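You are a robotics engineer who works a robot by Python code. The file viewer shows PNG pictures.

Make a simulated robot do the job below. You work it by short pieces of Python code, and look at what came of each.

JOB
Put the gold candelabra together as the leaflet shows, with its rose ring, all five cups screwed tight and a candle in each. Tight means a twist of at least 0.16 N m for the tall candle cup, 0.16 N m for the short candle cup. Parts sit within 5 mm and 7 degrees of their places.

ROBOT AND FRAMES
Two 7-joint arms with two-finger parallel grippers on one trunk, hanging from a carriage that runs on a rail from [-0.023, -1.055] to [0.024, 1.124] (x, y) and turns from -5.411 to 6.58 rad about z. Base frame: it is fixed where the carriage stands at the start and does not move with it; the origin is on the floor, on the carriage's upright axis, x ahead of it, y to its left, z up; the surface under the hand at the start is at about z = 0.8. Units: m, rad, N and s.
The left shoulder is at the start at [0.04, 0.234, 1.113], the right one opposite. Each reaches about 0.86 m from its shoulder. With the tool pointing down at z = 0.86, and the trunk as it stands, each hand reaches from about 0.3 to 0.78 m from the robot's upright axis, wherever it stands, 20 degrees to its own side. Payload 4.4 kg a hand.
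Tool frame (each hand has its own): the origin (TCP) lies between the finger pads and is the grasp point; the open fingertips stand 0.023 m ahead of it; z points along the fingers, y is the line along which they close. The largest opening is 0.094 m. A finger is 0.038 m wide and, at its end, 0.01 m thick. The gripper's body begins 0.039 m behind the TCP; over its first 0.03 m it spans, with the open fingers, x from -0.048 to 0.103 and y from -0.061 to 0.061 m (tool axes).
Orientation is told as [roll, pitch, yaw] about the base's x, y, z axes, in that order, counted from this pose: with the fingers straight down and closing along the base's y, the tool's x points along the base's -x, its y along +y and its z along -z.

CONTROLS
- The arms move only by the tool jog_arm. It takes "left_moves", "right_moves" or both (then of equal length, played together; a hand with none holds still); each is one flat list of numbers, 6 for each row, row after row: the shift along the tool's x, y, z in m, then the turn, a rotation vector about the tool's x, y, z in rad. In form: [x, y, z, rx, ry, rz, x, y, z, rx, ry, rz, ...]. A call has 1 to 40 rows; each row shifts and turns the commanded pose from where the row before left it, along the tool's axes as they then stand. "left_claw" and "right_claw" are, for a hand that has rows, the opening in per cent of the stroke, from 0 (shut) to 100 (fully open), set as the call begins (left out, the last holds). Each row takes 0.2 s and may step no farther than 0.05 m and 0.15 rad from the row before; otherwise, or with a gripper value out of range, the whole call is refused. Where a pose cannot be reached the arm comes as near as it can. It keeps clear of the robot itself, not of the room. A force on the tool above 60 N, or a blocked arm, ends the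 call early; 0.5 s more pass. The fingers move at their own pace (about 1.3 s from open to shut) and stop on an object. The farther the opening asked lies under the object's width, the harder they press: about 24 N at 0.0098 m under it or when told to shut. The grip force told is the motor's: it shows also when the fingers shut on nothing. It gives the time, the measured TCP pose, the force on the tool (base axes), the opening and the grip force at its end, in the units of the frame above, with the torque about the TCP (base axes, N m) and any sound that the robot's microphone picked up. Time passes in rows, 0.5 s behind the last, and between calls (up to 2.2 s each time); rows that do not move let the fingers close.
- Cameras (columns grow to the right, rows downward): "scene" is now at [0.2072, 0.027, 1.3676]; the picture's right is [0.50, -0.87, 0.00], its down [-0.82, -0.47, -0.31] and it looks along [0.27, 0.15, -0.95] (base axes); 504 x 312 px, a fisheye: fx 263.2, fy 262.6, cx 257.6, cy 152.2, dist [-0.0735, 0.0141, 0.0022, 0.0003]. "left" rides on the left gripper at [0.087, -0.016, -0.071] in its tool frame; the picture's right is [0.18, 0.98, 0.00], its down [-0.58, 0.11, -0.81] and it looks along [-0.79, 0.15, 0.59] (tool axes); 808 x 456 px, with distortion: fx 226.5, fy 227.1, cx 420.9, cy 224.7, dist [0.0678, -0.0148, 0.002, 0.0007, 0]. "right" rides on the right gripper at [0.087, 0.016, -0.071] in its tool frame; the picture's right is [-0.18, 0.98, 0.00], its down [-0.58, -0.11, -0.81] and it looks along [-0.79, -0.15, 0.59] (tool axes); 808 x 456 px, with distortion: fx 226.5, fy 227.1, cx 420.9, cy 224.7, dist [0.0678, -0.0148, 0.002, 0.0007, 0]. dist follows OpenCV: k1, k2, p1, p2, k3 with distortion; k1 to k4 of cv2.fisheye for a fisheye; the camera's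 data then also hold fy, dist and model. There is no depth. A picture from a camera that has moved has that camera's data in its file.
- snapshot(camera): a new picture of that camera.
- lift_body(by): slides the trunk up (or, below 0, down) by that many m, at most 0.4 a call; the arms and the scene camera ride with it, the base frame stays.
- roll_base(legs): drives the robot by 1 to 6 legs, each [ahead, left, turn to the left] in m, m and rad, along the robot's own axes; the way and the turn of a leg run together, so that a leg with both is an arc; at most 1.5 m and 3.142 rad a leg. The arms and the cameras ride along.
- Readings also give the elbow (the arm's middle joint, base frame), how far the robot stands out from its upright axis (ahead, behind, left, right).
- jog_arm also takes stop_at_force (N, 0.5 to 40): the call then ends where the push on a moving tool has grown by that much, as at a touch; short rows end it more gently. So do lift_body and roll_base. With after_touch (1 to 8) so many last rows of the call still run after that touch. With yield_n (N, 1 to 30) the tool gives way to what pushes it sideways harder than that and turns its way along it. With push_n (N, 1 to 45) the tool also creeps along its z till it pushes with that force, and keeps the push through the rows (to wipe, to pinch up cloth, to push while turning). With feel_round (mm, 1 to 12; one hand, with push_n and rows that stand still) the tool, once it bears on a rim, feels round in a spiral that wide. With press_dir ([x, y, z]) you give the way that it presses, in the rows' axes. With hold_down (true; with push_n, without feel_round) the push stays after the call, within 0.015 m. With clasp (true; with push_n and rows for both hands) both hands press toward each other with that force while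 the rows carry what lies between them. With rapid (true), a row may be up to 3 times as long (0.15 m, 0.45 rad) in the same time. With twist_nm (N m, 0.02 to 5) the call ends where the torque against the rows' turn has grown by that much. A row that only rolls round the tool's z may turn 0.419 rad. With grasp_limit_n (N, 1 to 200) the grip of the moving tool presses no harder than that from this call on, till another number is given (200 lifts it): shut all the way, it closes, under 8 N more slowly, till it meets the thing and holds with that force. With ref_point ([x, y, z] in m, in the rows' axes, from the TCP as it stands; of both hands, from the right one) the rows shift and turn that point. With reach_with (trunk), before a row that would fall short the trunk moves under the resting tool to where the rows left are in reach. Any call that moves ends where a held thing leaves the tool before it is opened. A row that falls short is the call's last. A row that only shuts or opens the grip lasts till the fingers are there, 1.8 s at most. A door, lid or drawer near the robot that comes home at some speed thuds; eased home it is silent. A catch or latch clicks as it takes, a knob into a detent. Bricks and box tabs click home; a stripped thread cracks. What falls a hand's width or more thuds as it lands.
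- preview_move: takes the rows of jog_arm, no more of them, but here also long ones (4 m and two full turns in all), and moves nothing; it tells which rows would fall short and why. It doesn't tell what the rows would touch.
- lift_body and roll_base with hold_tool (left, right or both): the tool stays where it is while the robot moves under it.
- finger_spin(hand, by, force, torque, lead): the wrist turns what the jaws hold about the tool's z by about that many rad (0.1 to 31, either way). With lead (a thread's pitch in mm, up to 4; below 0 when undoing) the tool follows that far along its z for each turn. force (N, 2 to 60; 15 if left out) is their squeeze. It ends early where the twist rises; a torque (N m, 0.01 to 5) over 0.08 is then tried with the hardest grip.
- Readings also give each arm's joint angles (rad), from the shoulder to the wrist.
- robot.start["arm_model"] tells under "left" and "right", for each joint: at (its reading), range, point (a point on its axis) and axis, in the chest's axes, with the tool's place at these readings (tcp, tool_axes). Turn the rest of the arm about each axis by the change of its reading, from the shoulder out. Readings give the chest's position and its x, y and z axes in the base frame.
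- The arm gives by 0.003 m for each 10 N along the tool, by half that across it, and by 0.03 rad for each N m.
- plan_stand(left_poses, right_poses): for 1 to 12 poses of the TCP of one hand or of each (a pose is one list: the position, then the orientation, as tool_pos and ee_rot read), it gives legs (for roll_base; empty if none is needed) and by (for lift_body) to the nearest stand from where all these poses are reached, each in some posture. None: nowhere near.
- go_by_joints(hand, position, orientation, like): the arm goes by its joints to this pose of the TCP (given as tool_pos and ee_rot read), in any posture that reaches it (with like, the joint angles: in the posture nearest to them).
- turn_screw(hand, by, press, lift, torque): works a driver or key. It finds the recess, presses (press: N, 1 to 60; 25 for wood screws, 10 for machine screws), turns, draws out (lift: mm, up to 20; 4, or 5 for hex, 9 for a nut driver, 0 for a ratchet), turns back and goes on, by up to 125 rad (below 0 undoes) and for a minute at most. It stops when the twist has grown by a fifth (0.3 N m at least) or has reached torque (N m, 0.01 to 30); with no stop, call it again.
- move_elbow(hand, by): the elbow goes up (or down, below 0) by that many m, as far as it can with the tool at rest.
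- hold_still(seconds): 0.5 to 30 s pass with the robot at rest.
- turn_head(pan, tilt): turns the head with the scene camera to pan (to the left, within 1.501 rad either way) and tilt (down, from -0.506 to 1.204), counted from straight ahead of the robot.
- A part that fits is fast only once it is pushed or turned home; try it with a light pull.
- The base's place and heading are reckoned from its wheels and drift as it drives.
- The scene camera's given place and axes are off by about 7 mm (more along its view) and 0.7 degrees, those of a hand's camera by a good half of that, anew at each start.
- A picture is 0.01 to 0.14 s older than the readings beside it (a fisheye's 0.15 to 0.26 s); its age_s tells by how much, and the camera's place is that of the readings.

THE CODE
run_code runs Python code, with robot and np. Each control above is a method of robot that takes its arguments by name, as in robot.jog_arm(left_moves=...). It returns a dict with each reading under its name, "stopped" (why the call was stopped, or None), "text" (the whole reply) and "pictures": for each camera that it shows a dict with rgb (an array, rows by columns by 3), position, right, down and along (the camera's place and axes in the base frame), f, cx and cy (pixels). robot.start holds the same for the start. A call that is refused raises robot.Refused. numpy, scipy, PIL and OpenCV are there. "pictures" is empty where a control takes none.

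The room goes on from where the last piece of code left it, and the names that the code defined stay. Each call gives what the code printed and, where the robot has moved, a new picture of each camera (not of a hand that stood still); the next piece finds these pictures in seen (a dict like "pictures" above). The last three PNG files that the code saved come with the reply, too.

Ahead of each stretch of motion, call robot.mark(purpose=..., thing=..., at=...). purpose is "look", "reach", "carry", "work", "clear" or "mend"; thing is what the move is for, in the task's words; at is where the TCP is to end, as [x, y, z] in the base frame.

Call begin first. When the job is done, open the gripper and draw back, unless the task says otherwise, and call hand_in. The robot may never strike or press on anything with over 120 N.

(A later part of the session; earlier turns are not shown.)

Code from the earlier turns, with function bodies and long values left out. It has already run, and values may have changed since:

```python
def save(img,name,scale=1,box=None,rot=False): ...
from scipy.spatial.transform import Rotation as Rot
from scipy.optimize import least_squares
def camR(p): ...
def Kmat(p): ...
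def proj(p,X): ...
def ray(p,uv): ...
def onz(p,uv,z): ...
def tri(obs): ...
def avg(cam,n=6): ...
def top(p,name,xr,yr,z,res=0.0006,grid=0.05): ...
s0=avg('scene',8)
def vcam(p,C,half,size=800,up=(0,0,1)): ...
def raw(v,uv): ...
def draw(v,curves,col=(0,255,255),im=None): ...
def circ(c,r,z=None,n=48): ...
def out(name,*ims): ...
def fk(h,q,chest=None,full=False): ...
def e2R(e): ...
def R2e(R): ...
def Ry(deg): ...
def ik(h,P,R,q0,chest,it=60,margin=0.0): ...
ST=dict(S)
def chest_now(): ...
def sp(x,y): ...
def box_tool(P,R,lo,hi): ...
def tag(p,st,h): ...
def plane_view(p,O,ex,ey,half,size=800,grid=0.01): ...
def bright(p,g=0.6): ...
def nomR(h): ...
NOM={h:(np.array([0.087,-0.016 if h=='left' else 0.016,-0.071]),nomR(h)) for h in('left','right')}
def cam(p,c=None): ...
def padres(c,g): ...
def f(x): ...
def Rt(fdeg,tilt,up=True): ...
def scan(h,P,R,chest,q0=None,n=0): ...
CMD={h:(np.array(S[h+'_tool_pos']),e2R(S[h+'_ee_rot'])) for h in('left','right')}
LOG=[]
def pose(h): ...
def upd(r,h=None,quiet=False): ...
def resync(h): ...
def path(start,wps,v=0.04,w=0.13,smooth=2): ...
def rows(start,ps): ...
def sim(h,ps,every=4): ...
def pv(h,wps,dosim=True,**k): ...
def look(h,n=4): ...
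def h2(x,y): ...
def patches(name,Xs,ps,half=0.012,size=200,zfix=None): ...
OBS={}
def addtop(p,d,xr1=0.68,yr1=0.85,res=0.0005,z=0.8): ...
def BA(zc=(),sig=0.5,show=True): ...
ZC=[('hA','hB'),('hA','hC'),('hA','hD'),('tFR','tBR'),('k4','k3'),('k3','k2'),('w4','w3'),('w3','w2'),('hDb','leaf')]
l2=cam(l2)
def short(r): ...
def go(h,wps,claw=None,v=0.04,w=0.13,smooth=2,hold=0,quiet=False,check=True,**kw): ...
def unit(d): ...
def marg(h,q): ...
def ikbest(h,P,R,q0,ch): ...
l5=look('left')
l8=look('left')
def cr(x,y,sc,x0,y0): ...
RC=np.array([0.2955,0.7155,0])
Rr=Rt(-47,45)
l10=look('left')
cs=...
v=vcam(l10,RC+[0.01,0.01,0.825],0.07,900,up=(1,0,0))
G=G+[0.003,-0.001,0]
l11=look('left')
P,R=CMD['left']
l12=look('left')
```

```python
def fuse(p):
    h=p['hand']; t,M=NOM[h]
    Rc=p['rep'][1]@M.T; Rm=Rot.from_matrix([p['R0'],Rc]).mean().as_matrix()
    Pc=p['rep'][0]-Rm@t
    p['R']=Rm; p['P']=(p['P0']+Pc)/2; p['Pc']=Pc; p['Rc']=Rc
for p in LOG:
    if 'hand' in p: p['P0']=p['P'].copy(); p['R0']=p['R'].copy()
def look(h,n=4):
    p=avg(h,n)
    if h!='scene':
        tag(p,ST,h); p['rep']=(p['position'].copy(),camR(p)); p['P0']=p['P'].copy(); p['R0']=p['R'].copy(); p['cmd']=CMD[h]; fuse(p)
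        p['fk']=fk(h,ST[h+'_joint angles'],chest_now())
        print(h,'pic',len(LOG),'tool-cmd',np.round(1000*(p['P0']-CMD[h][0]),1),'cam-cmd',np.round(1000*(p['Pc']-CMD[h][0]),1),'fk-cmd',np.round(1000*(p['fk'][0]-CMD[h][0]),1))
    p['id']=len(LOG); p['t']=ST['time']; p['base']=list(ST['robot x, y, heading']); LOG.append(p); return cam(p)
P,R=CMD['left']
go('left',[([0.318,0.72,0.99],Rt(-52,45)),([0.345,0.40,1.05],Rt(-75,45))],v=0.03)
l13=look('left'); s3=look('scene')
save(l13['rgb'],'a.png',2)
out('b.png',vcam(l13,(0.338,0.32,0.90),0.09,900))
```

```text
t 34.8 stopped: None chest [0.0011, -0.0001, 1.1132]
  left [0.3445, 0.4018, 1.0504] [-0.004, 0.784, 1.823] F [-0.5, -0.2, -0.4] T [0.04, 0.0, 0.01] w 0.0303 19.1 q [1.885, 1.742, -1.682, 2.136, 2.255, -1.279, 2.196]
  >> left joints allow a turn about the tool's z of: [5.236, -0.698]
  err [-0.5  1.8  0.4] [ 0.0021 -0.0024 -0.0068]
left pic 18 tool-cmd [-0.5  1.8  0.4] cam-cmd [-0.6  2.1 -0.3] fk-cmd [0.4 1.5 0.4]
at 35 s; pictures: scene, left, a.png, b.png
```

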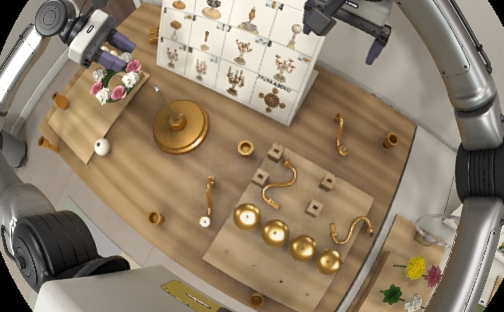

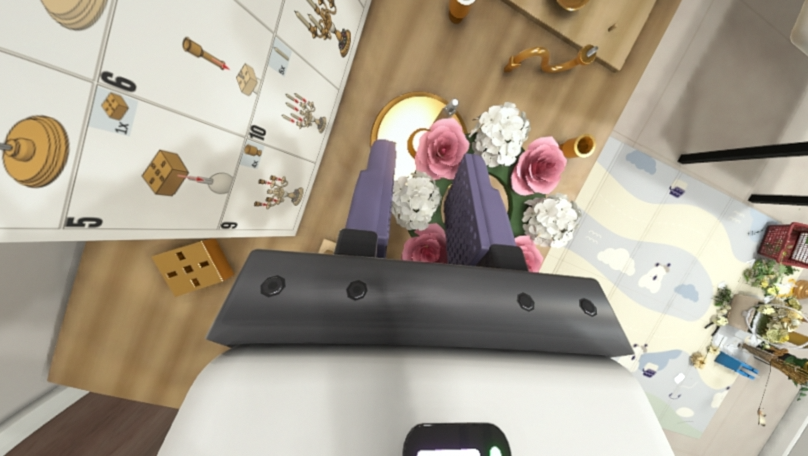

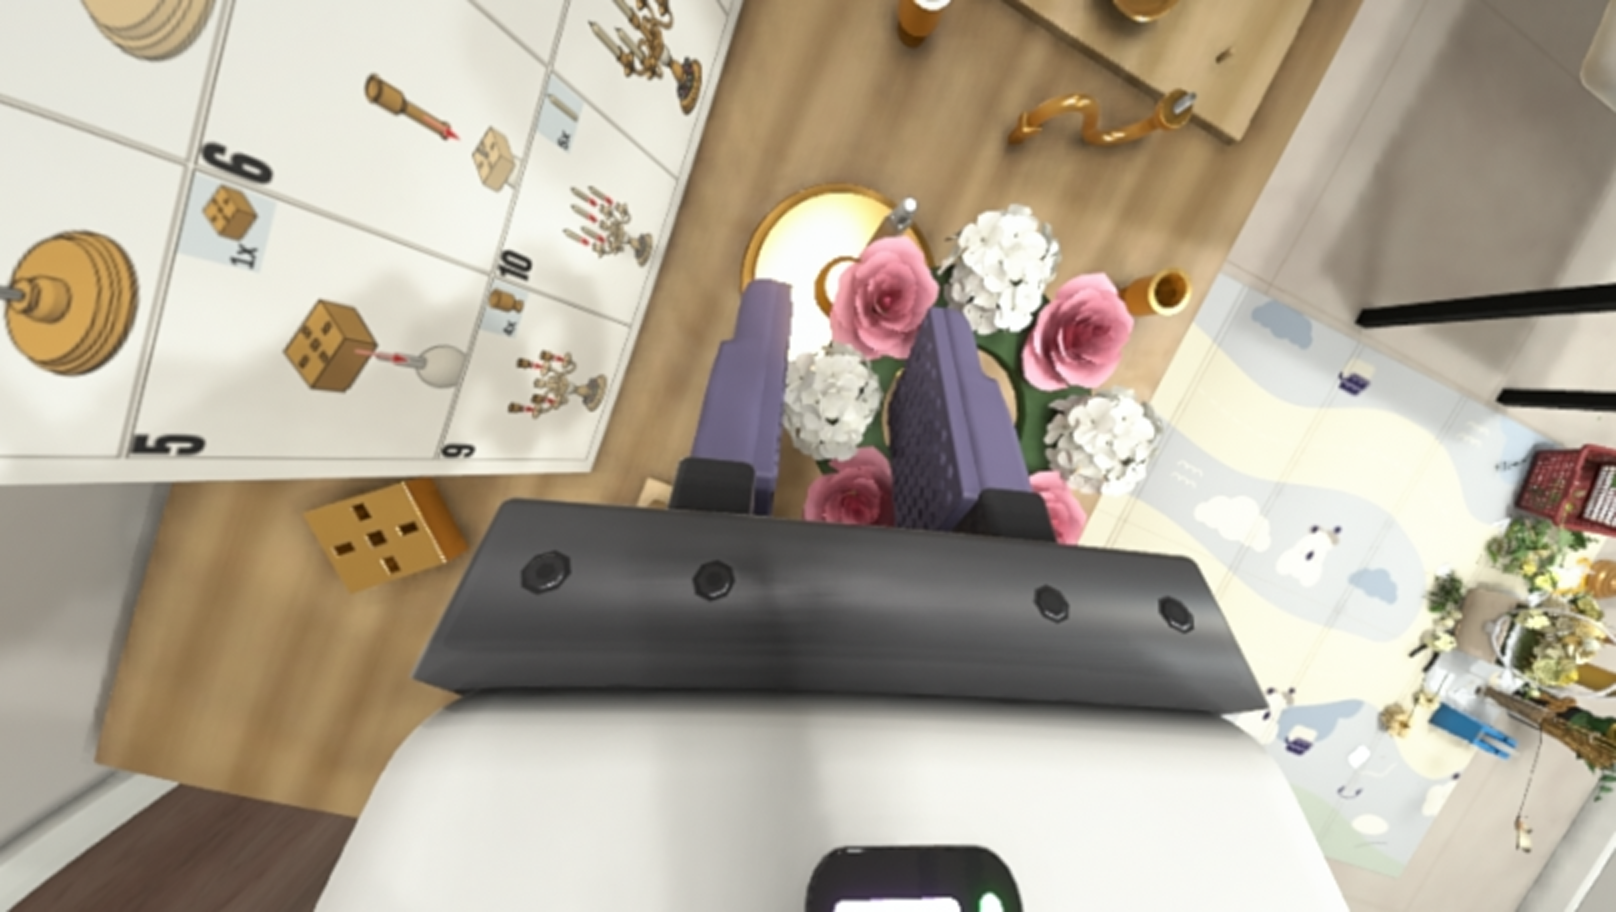

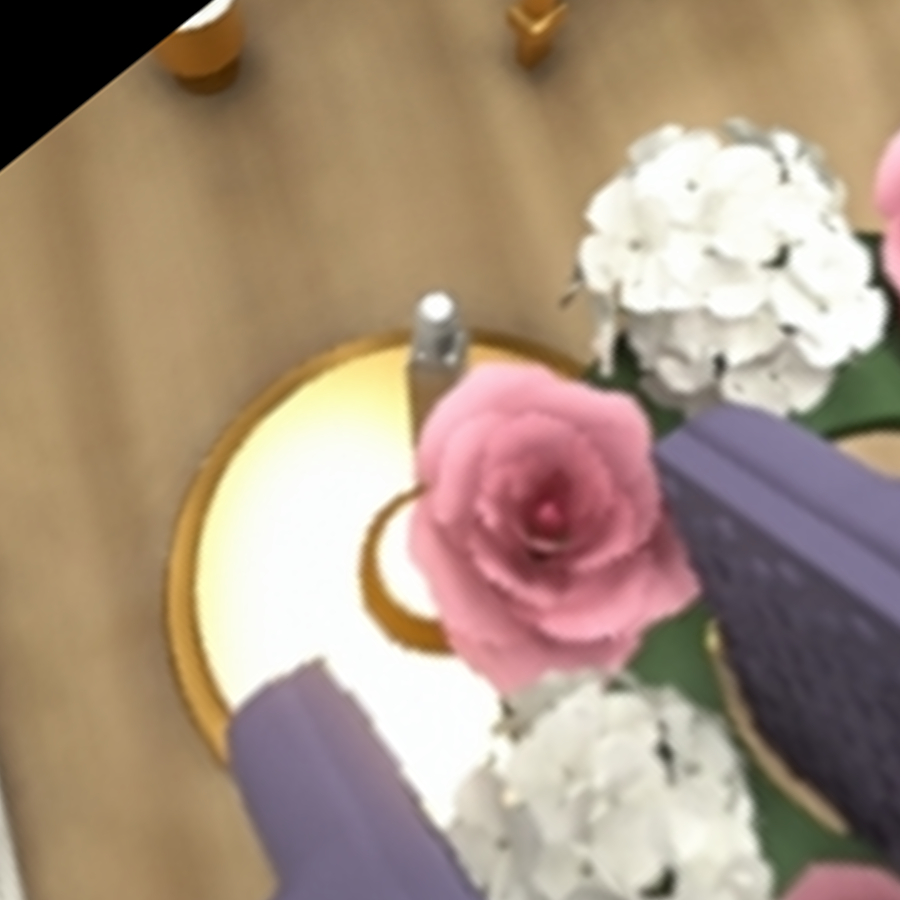

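```python
for p in LOG:
    if 'hand' in p: fuse(p)
def relink():
    for k in OBS: OBS[k]=[(LOG[p['id']],uv) for p,uv in OBS[k]]
relink()
def add(p,d,f=lambda x,y:(x,y)):
    for k,uv in d.items(): OBS.setdefault(k,[]).append((LOG[p['id']],np.array(f(*uv),float)))
add(l13,dict(hA=(304,517),hB=(352,593),hD=(446,558),hDb=(468,555),h0=(376,538),h1=(345,549),h2=(361,511),h3=(391,565),h4=(408,528),leaf=(591,472),tBR=(648,478),tabBL=(96,763)),h2)
add(l2,dict(tabBL=(489,447)),h2); add(l5,dict(tFR=(769,233))); add(l8,dict(tFR=(746,228))); add(l10,dict(tFR=(772,214))); add(l12,dict(tFR=(758,211)))
del OBS['rx'],OBS['ry']
PT=BA(ZC+[('tabBL','leaf')])
SC=np.zeros(6)
def scam(p,c=None):
    c=SC if c is None else c; M=camR(p); q=dict(p); q['position']=p['position']+M@c[:3]
    q['right'],q['down'],q['along']=(M@Rot.from_rotvec(c[3:]).as_matrix()).T; return q
so=[('tFR',sp(465,1080)),('tBR',sp(910,460)),('pin',sp(658,618)),('ball',sp(547,938)),('leaf',sp(957,388))]
s=least_squares(lambda c:np.r_[np.ravel([proj(scam(s0,c),PT[k])[0]-uv for k,uv in so])/0.4,c[:3]/.007,c[3:]/.012],np.zeros(6)); print(s.x,np.round(s.fun[:10]*.4,1)); SC=s.x
v=vcam(l13,(0.338,0.32,0.90),0.09,900); rodtop=raw(v,(435,306))[0]; l13=cam(LOG[l13['id']])
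X,e=tri([(l13,rodtop),(scam(s0),sp(950,530))]); print('rod top',X,e)
def rod(c,yaw,z0,z1,a=0.004):
    k=[np.array([c[0],c[1],0])+a*2**.5*unit(yaw+45+90*i) for i in range(5)]
    return [np.array([p+[0,0,z1] for p in k])]+[np.array([p+[0,0,z0],p+[0,0,z1]]) for p in k[:4]]
cs=[circ(X,0.003),circ(X,0.066,0.822),circ(X,0.075,0.803),circ(X,0.02,0.822),circ(X,0.015,0.84)]+rod(X,0,0.84,X[2]-0.012)
out('a.png',draw(vcam(l13,(0.338,0.32,0.90),0.07,900),cs),draw(vcam(scam(s0),(0.338,0.32,0.90),0.11,900),cs))
out('b.png',vcam(l13,X-[0,0,.01],0.015,700),vcam(scam(s3),X-[0,0,.01],0.03,700))
```

```text
L [-0.0065 -0.0006  0.0041 -0.0025 -0.0043 -0.0033] [0.0007 0.0002 0.0012 0.0012 0.0017 0.0015] 
R [ 0.0065  0.0022  0.0028 -0.0064 -0.0032  0.0021] [0.0008 0.0005 0.0012 0.0025 0.0038 0.0032] 
 [ 0.0184 -0.0275  0.0008  0.0234] rms 0.6644526547778797
hA [0.5996 0.5896 0.827 ] 0.6
hB [0.5646 0.6321 0.8257] 0.2
hC [0.5584 0.5519 0.8245] 0.1
hD [0.5222 0.5943 0.8244] 0.6
h0 [0.5609 0.5925 0.8269] 0.6
h1 [0.5758 0.6047 0.8264] 1.0
h2 [0.5736 0.5778 0.8259] 0.2
h3 [0.5488 0.6072 0.8268] 0.3
h4 [0.5463 0.5803 0.8264] 0.3
hDb [0.5181 0.5951 0.811 ] 1.2
leaf [0.4637 0.5148 0.8062] 0.4
tFR [0.1178 0.5117 0.8077] 1.5
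tBR [0.4262 0.5051 0.8073] 0.4
pin [0.3126 0.5585 0.8165] 0.0
ball [0.1842 0.4833 0.8376] 0.5
k4 [0.3899 0.6788 0.8295] 0.1
k3 [0.389  0.6281 0.8289] 0.2
k2 [0.3878 0.5778 0.8293] 0.0
w4 [0.4005 0.6908 0.9265] 1.2
w3 [0.3984 0.6386 0.9305] 0.4
w2 [0.3976 0.5902 0.9288] 0.0
tabBL [0.691  0.8117 0.8036] 1.4
[ 0.0019 -0.0013  0.0012  0.016  -0.0029 -0.0005] [-0.3 -0.5  0.4 -0.1 -0.3 -0.   0.5  0.6 -0.4 -0.1]
rod top [0.3428 0.3251 0.9855] [array([-0.8, -1. ]), array([-0.4,  0.3])]
at 35 s; pictures: a.png, b.png
```

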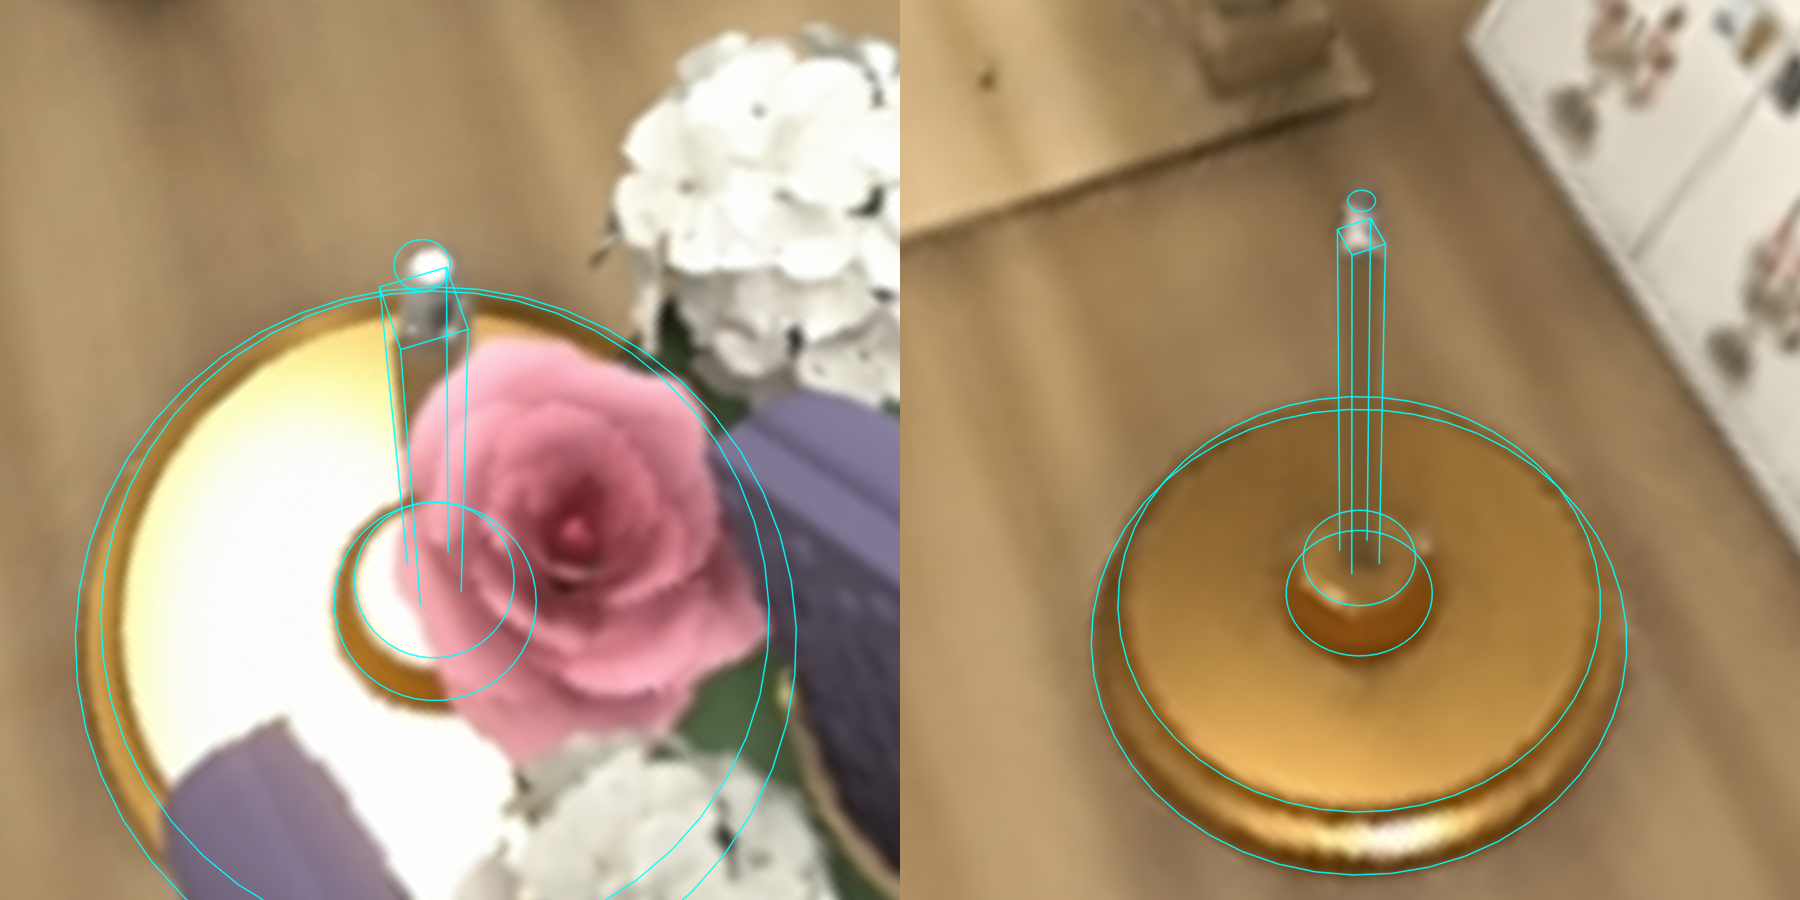

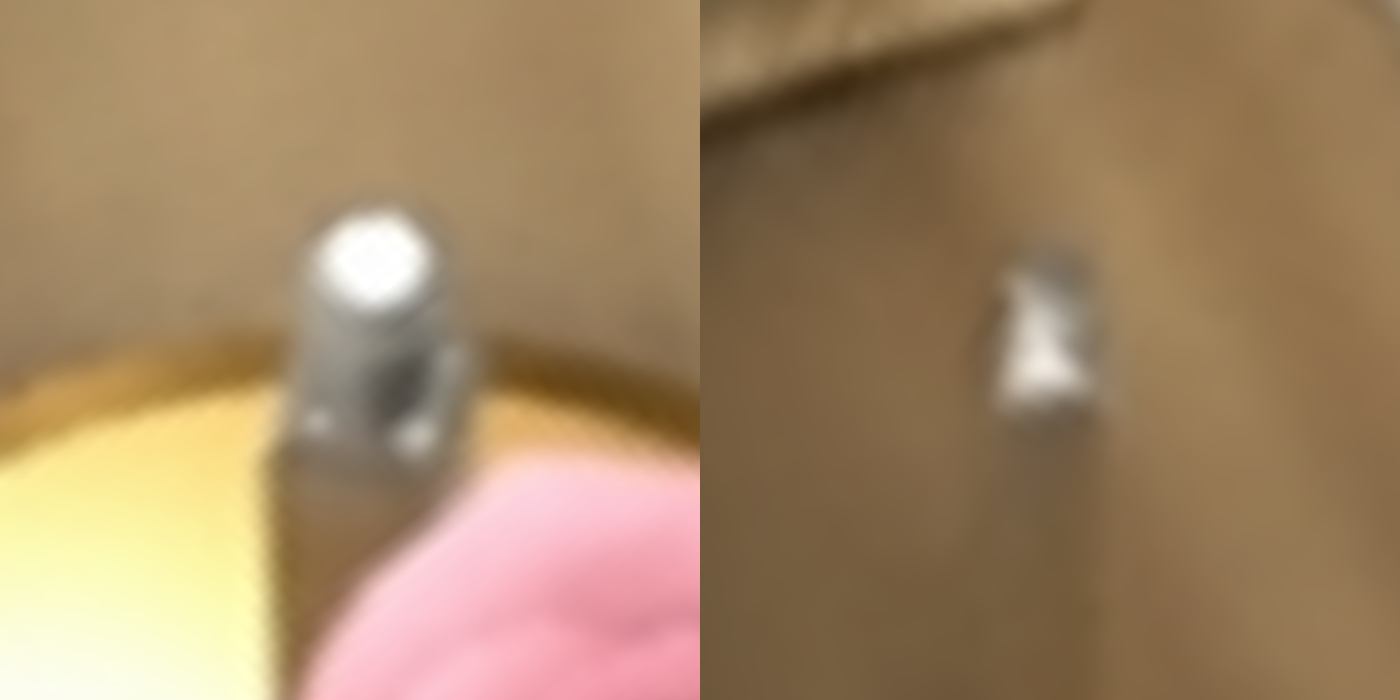

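```python
ROD=np.array([0.3422,0.3258,0.0])
p=cam(LOG[l12['id']]); f=unit(-47)
c=p['P']+0.0033*f-0.04*unit(43)+[0,0,-0.039]
v=vcam(p,c+[0,0,0.012],0.07,800,up=f)
im=draw(v,[circ(c,0.023,c[2]+0.008)]+[circ(c+0.04*unit(43+45*k),0.015,c[2]+0.018) for k in range(8)])
Rp=Rt(-70,45); f=unit(-70)
T=ROD-0.0033*f+0.04*unit(20)
go('left',[(T-0.004*f+0.004*unit(20)+[0,0,1.04],Rp)],v=0.025)
l14=look('left'); s4=look('scene')
p=l14; c=p['P']+0.0033*f-0.04*unit(20)+[0,0,-0.039]
v=vcam(p,c+[0,0,0.012],0.07,800,up=f)
out('a.png',im,draw(draw_:=v,[circ(c,0.023,c[2]+0.008),circ(ROD,0.003,0.982)]))
out('b.png',vcam(scam(s4),p['P']+[0,0,0.03],0.14,900))
```

```text
t 36.2 stopped: None chest [0.001, -0.0002, 1.1132]
  left [0.3795, 0.3493, 1.0403] [-0.002, 0.782, 1.915] F [0.4, 0.4, -0.1] T [-0.02, -0.04, -0.01] w 0.0303 18.3 q [1.829, 1.616, -1.689, 2.201, 2.14, -1.072, 2.403]
  >> left joints allow a turn about the tool's z of: [5.411, -0.524]
  err [-1.5  1.6  0.3] [ 0.0037 -0.0002 -0.0035]
left pic 20 tool-cmd [-1.5  1.6  0.3] cam-cmd [-2.2  1.9  0.3] fk-cmd [-1.1  0.8 -0.6]
at 36 s; pictures: scene, left, a.png, b.png
```

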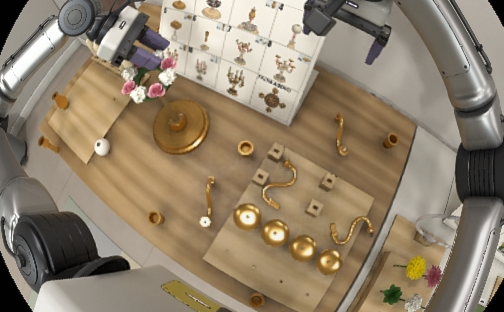

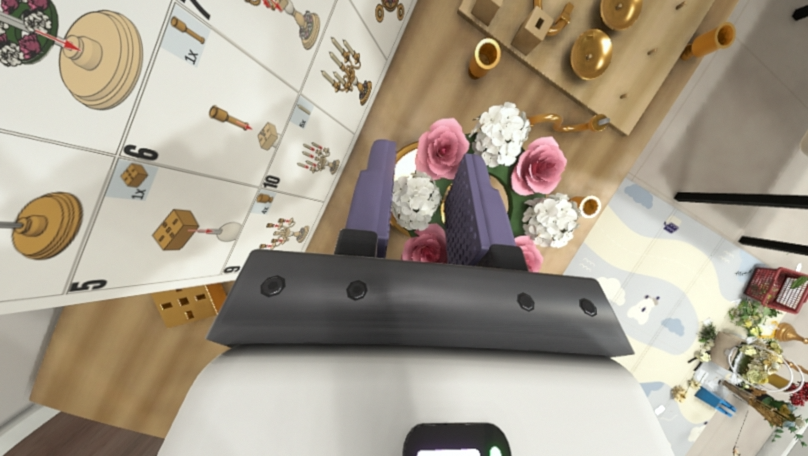

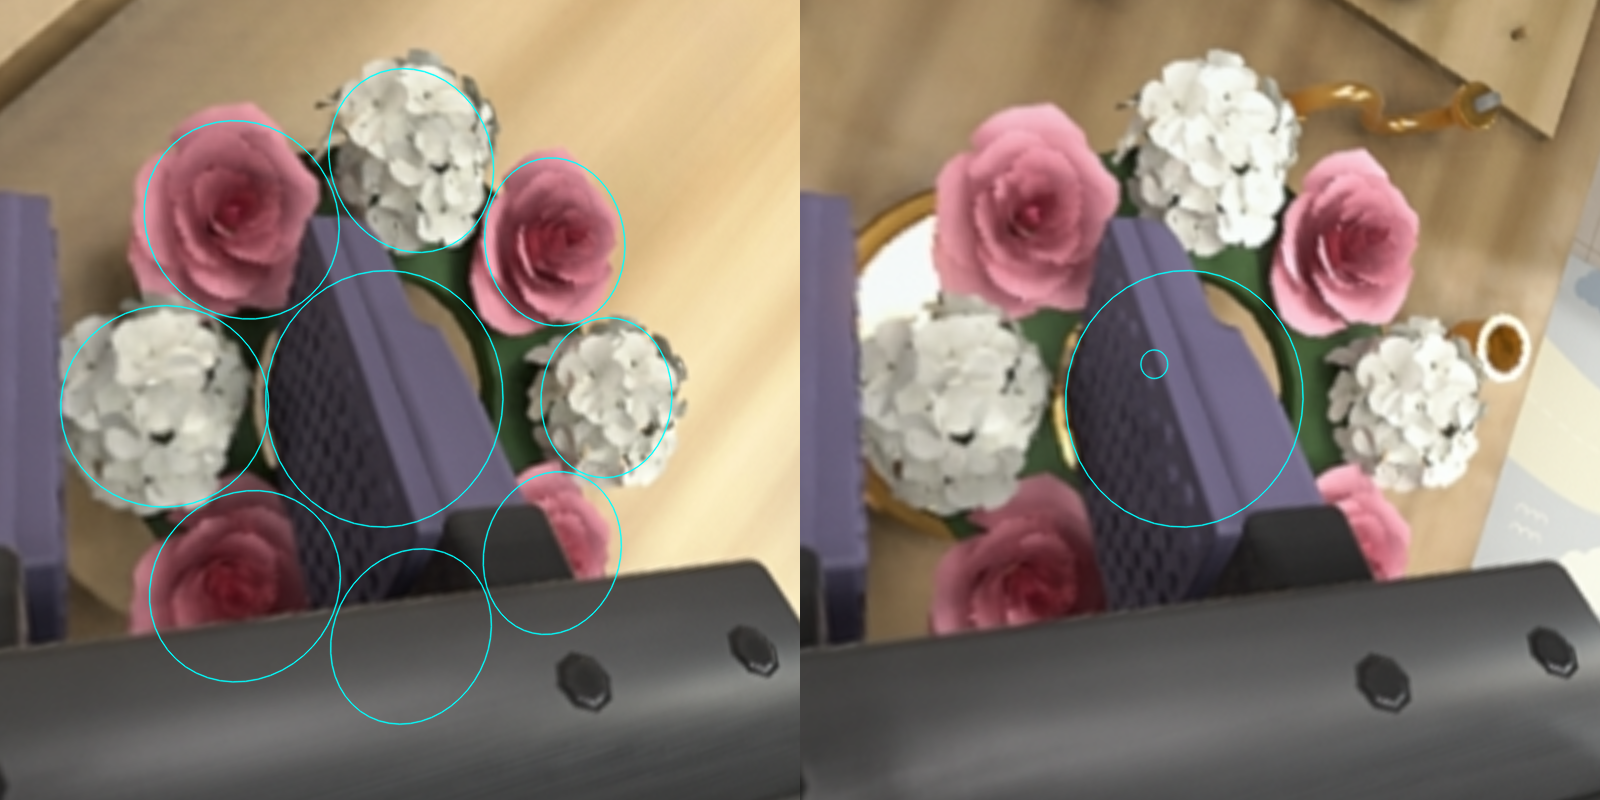

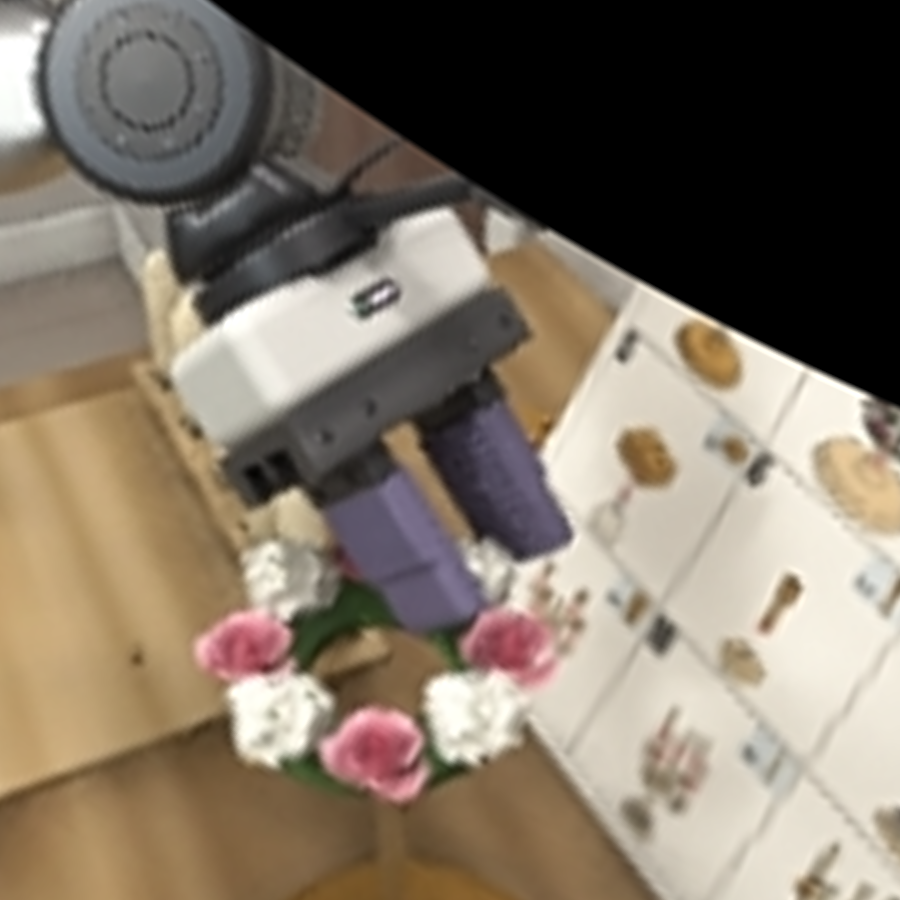

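```python
P,R=CMD['left']; P=P+[0.0015,-0.0015,0]
go('left',[([P[0],P[1],0.89],Rp)],v=0.02)
l15=look('left'); s5=look('scene')
p=l15; c=p['P']+0.0033*f-0.04*unit(20)+[0,0,-0.039]
v=vcam(p,c+[0,0,0.03],0.09,900,up=f)
cs=[circ(ROD,0.003,0.982),circ(ROD,0.065,0.822),circ(ROD,0.02,0.822),circ(ROD,0.015,0.838)]+rod(ROD,-25,0.838,0.968,0.0035)
out('a.png',draw(v,cs),draw(vcam(scam(s5),ROD+[0,0,0.88],0.12,900),cs))
```

```text
t 38.7 stopped: None chest [0.001, -0.0001, 1.1132]
  left [0.3813, 0.3476, 0.8923] [0.0, 0.782, 1.915] F [-0.1, -0.7, 0.3] T [0.03, 0.01, -0.03] w 0.0303 19.2 q [1.538, 1.569, -1.878, 2.155, 2.04, -0.721, 2.149]
  >> left joints allow a turn about the tool's z of: [5.061, -0.873]
  err [-1.2  1.4  2.3] [ 0.0032  0.0012 -0.0049]
left pic 22 tool-cmd [-1.2  1.4  2.3] cam-cmd [-1.3  1.6  1.3] fk-cmd [-0.9  1.   1.7]
at 39 s; pictures: scene, left, a.png
```

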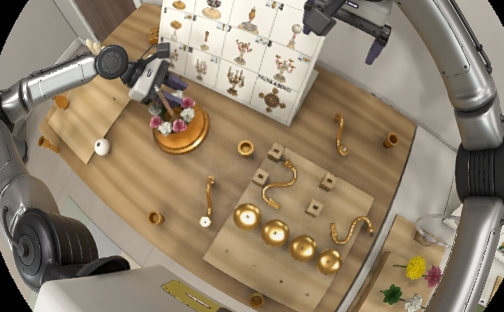

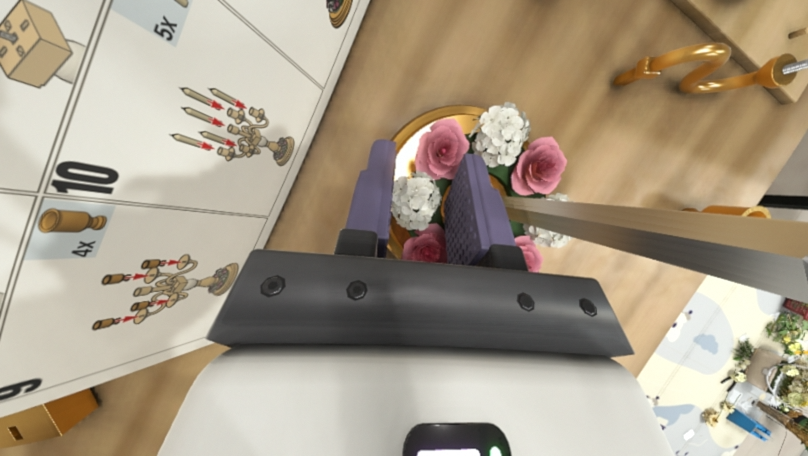

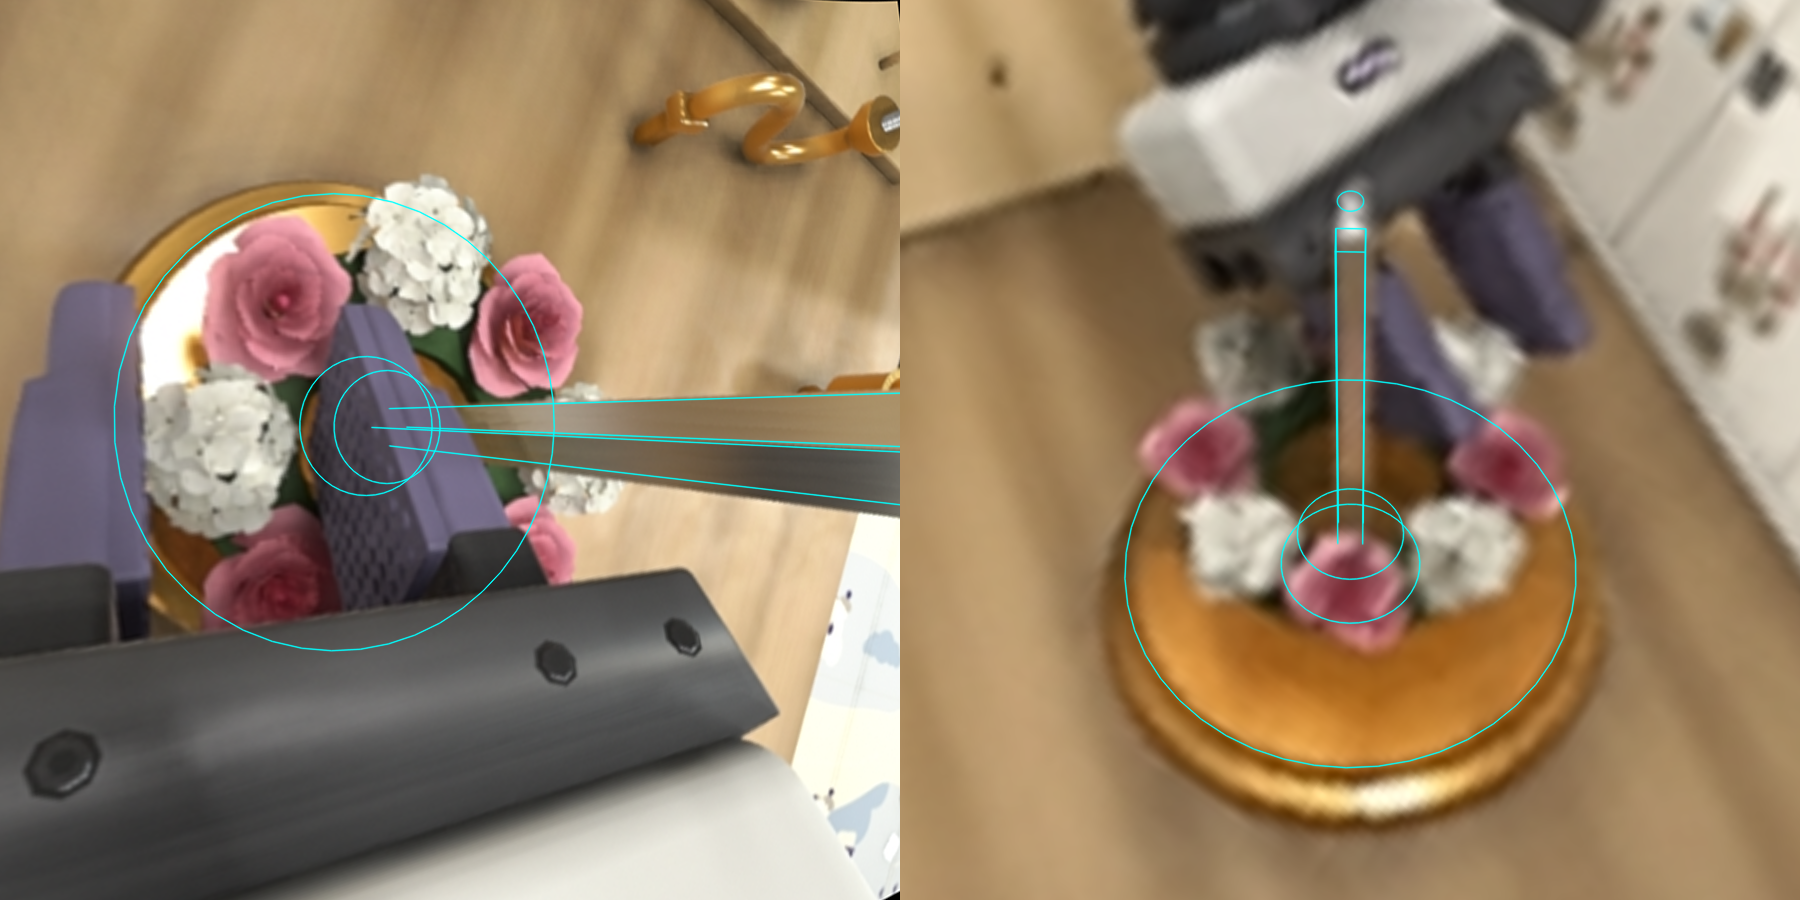

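```python
T=np.array([0.3793+0.001,0.3436-0.0012,0])
r=go('left',[(T+[0,0,0.882],Rp),(T+[0,0,0.853],Rp)],v=0.004,smooth=0,stop_at_force=3)
l16=look('left'); save(l16['rgb'],'a.png',3,(290,80,610,300))
```

```text
t 40.8 stopped: stopped in row 8 (left hand): the force on the tool changed by as much as was asked; the commanded pose now lies on the row's line, as far along as the tool got chest [0.001, -0.0001, 1.1131]
  left [0.3791, 0.3442, 0.8692] [0.0, 0.785, 1.917] F [0.0, -0.2, 0.2] T [-0.02, 0.0, -0.01] w 0.0303 18.6 q [1.489, 1.545, -1.902, 2.145, 2.026, -0.654, 2.122]
  >> left joints allow a turn about the tool's z of: [5.061, -0.873] | stopped in row 8 (left hand): the force on the tool changed by as much as was asked; the commanded pose now lies on the row's line, as far along as the tool got
  err [0. 0. 0.] [0. 0. 0.]
left pic 24 tool-cmd [0. 0. 0.] cam-cmd [ 0.9 -0.9 -1.3] fk-cmd [ 1.2 -1.4 -0.3]
at 41 s; pictures: scene, left, a.png
```

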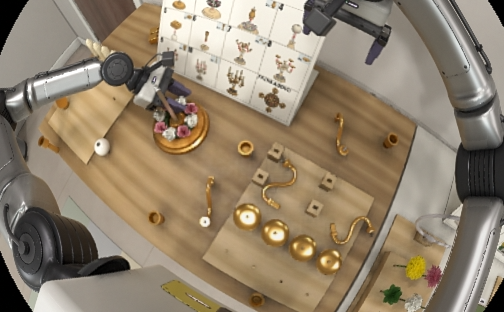

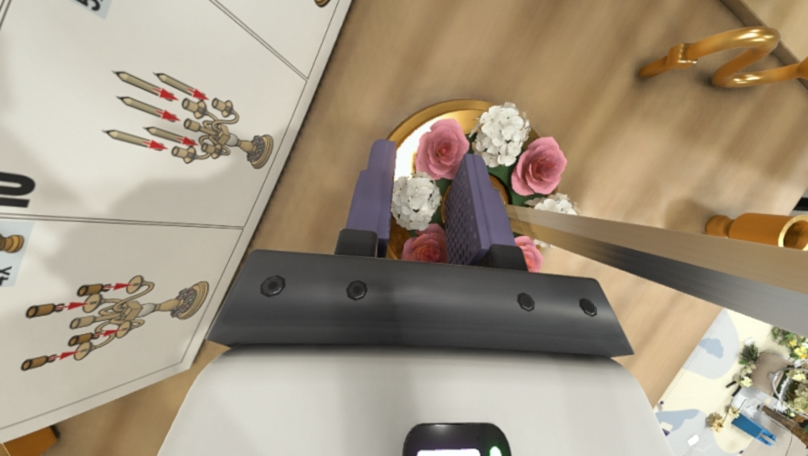

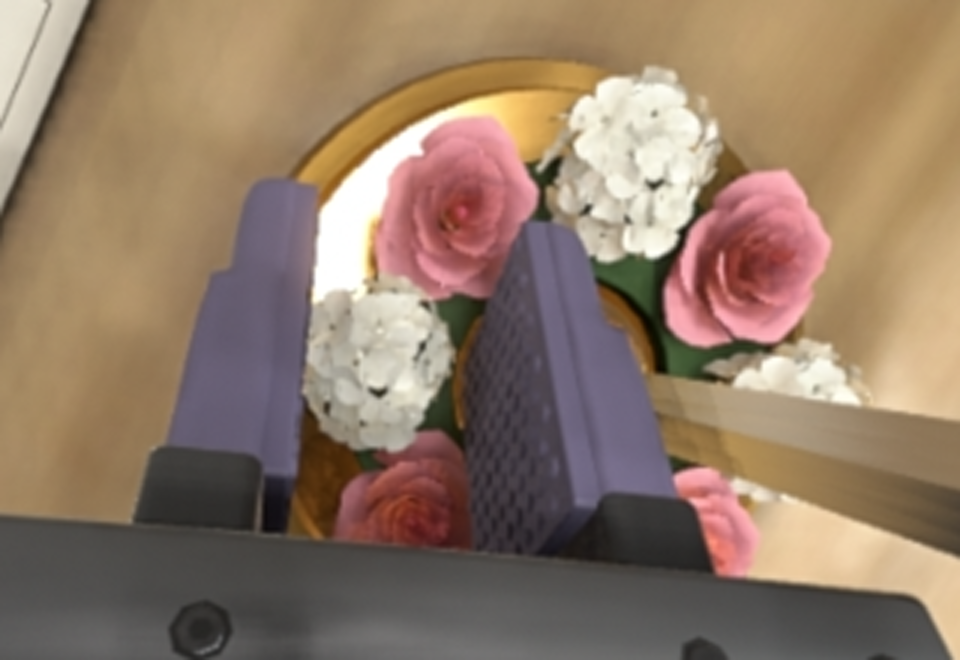

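```python
vs_=vcam(s0,(0.17,0.73,0.83),0.08); sc0=scam(s0)
foot=raw(vs_,(545,490))[0]; lip=raw(vs_,(555,205))[0]
print('foot',onz(sc0,foot,0.812),[onz(sc0,lip,z) for z in(0.875,0.88,0.885)])
robot.mark(purpose='clear',thing='rose ring',at=[0.378,0.36,0.93])
P,R=CMD['left']
go('left',[(P+0.0015*unit(20),R)],claw=40,hold=2,smooth=0)
P,R=CMD['left']
go('left',[(P+[0,0,0.03],R),(P+0.015*unit(20)-0.03*f+[0,0,0.08],R)],v=0.02)
l17=look('left'); s6=look('scene')
cs=[circ(ROD,0.003,0.982),circ(ROD,0.065,0.824),circ(ROD,0.023,0.83),circ(ROD,0.015,0.84)]+rod(ROD,-25,0.838,0.968,0.00375)
out('a.png',draw(vcam(l17,ROD+[0,0,0.85],0.09,900,up=f),cs),draw(vcam(scam(s6),ROD+[0,0,0.86],0.1,900),cs))
for fd in(-70,-90,-110): pv('left',[([0.27,0.65,1.0],Rt(fd,45)),([0.203,0.745,0.97],Rt(fd,45)),([0.203,0.745,0.893],Rt(fd,45))],dosim=False)
```

```text
foot [[0.2078 0.7382 0.812 ]] [array([[0.2075, 0.7487, 0.875 ]]), array([[0.2075, 0.7414, 0.88  ]]), array([[0.2075, 0.734 , 0.885 ]])]
t 41.5 stopped: None chest [0.0011, -0.0, 1.1132]
  left [0.379, 0.3431, 0.8685] [0.0, 0.785, 1.917] F [0.6, 0.5, 0.2] T [0.0, 0.03, 0.03] w 0.0376 0.0 q [1.489, 1.543, -1.901, 2.142, 2.03, -0.656, 2.119]
  >> left joints allow a turn about the tool's z of: [5.061, -0.873]
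  err [-1.5 -1.6 -0.7] [0. 0. 0.]
t 43.4 stopped: None chest [0.001, -0.0001, 1.1132]
  left [0.3837, 0.377, 0.949] [0.0, 0.783, 1.917] F [-0.3, 0.1, 1.1] T [0.01, 0.02, 0.01] w 0.0376 0.0 q [1.583, 1.635, -1.738, 2.122, 2.128, -0.913, 2.147]
  >> left joints allow a turn about the tool's z of: [5.061, -0.873]
  err [-0.6 -1.  -0.2] [0.0019 0.0007 0.    ]
left pic 25 tool-cmd [-0.6 -1.  -0.2] cam-cmd [ 0.8 -0.2 -1. ] fk-cmd [ 0.7 -0.5 -1.3]
15 rows
every row is in reach
15 rows
every row is in reach
15 rows
every row is in reach
at 43 s; pictures: scene, left, a.png
```

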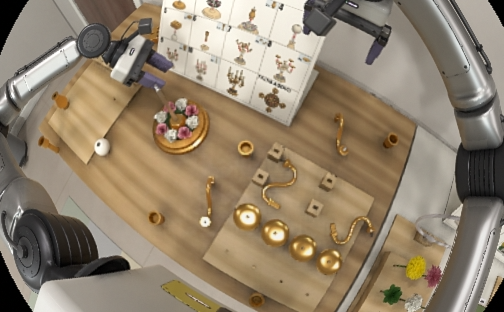

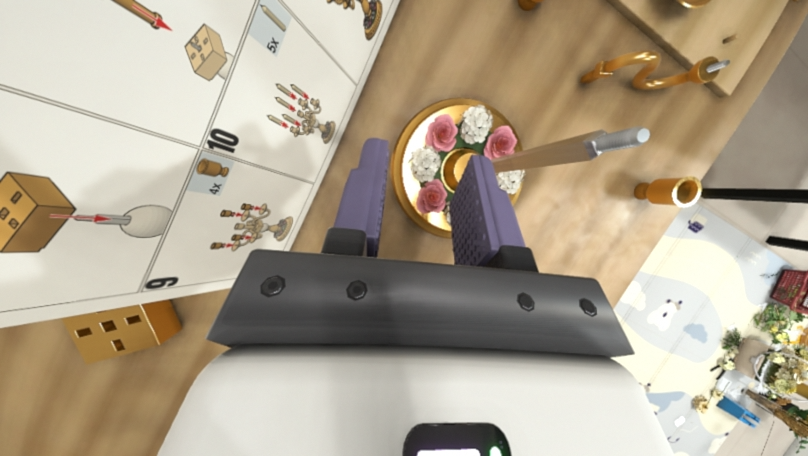

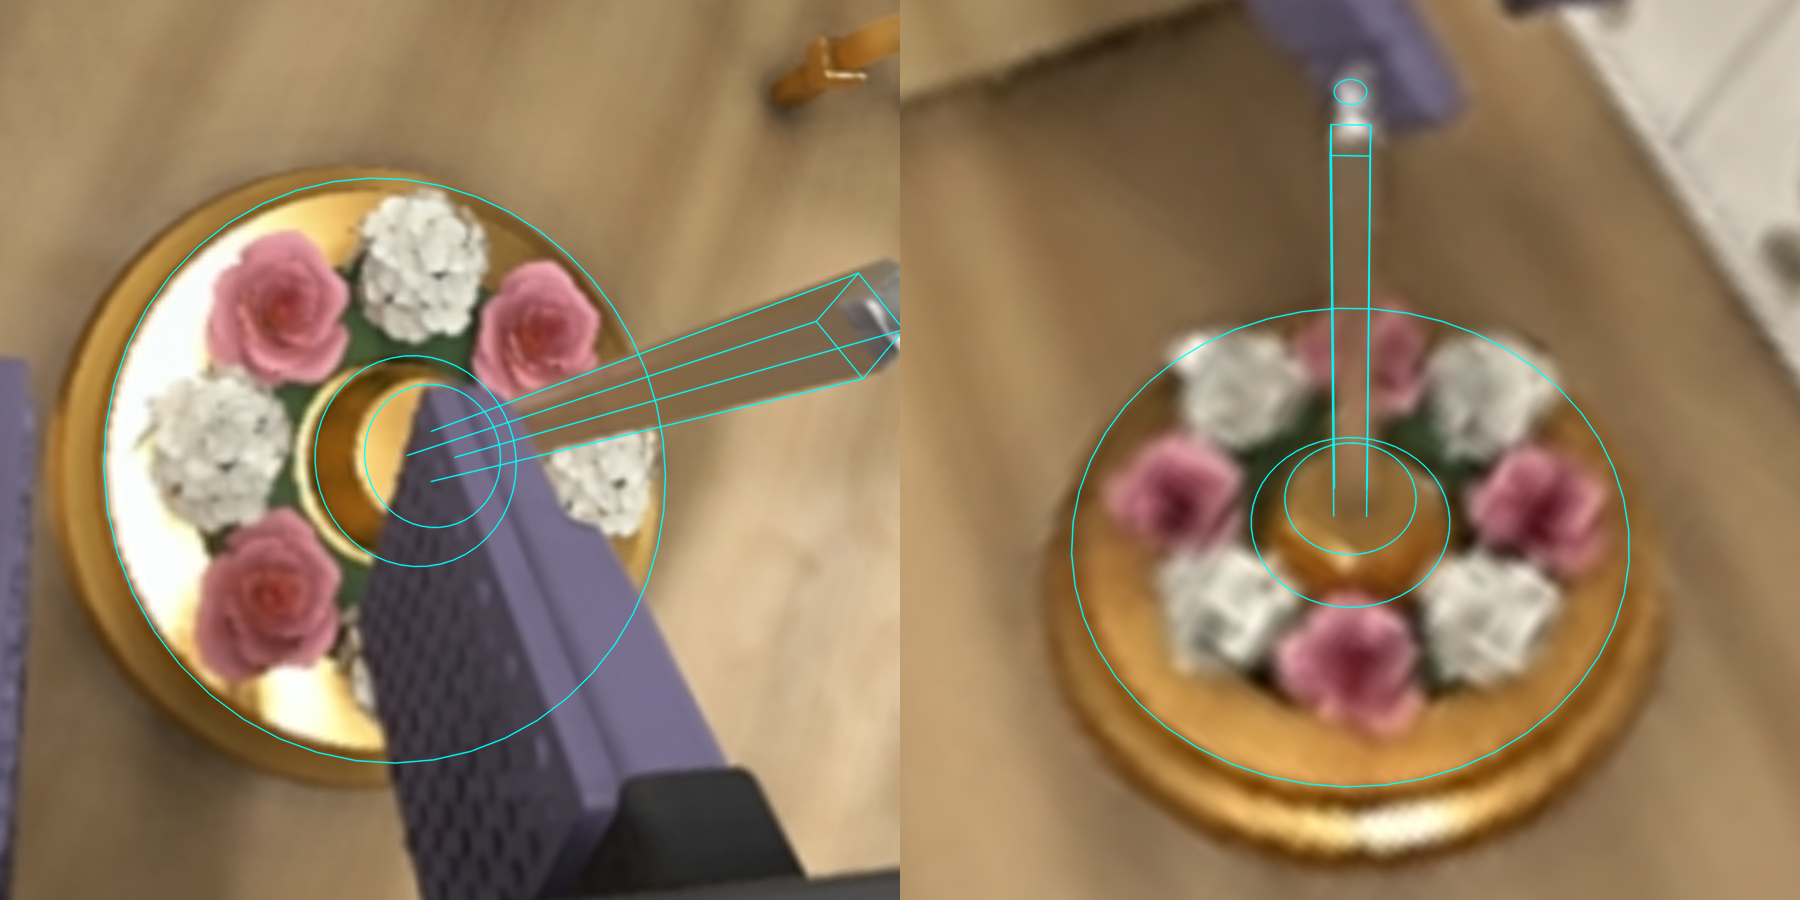

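```python
robot.mark(purpose='reach',thing='vase-shaped stem',at=[0.207,0.745,0.893])
Rv=Rt(-90,45)
go('left',[([0.35,0.47,1.0],Rt(-75,45)),([0.23,0.70,0.99],Rv),([0.207,0.745,0.94],Rv)],claw=60)
l18=look('left')
va=vcam(l17,ROD+[0,0,0.97],0.02,600); vb=vcam(l16,ROD+[0,0,0.91],0.035,600); vc=vcam(l15,ROD+[0,0,0.93],0.035,600)
cs=[circ(ROD,0.003,0.982)]+rod(ROD,-25,0.838,0.968,0.00375)
out('a.png',draw(va,cs),draw(vb,cs),draw(vc,cs))
VZ=np.array([0.2075,0.7405,0])
out('b.png',draw(vcam(l18,VZ+[0,0,0.86],0.04,800,up=unit(-90)),[circ(VZ,0.016,0.88),circ(VZ,0.006,0.88),circ(VZ,0.021,0.837)]))
```

```text
t 46.5 stopped: None chest [0.001, -0.0, 1.1133]
  left [0.2048, 0.7436, 0.9386] [-0.003, 0.786, 1.569] F [-0.2, 0.3, 0.1] T [0.0, 0.03, 0.02] w 0.0565 0.0 q [1.602, 1.756, -1.799, 0.974, 2.248, -1.958, 0.845]
  >> left joints allow a turn about the tool's z of: [3.84, -2.094]
  err [-2.2 -1.4 -1.4] [-0.0006 -0.0021  0.0003]
left pic 27 tool-cmd [-2.2 -1.4 -1.4] cam-cmd [-0.5 -1.5 -1.1] fk-cmd [-0.3 -1.2  0.1]
at 46 s; pictures: scene, left, a.png, b.png
```

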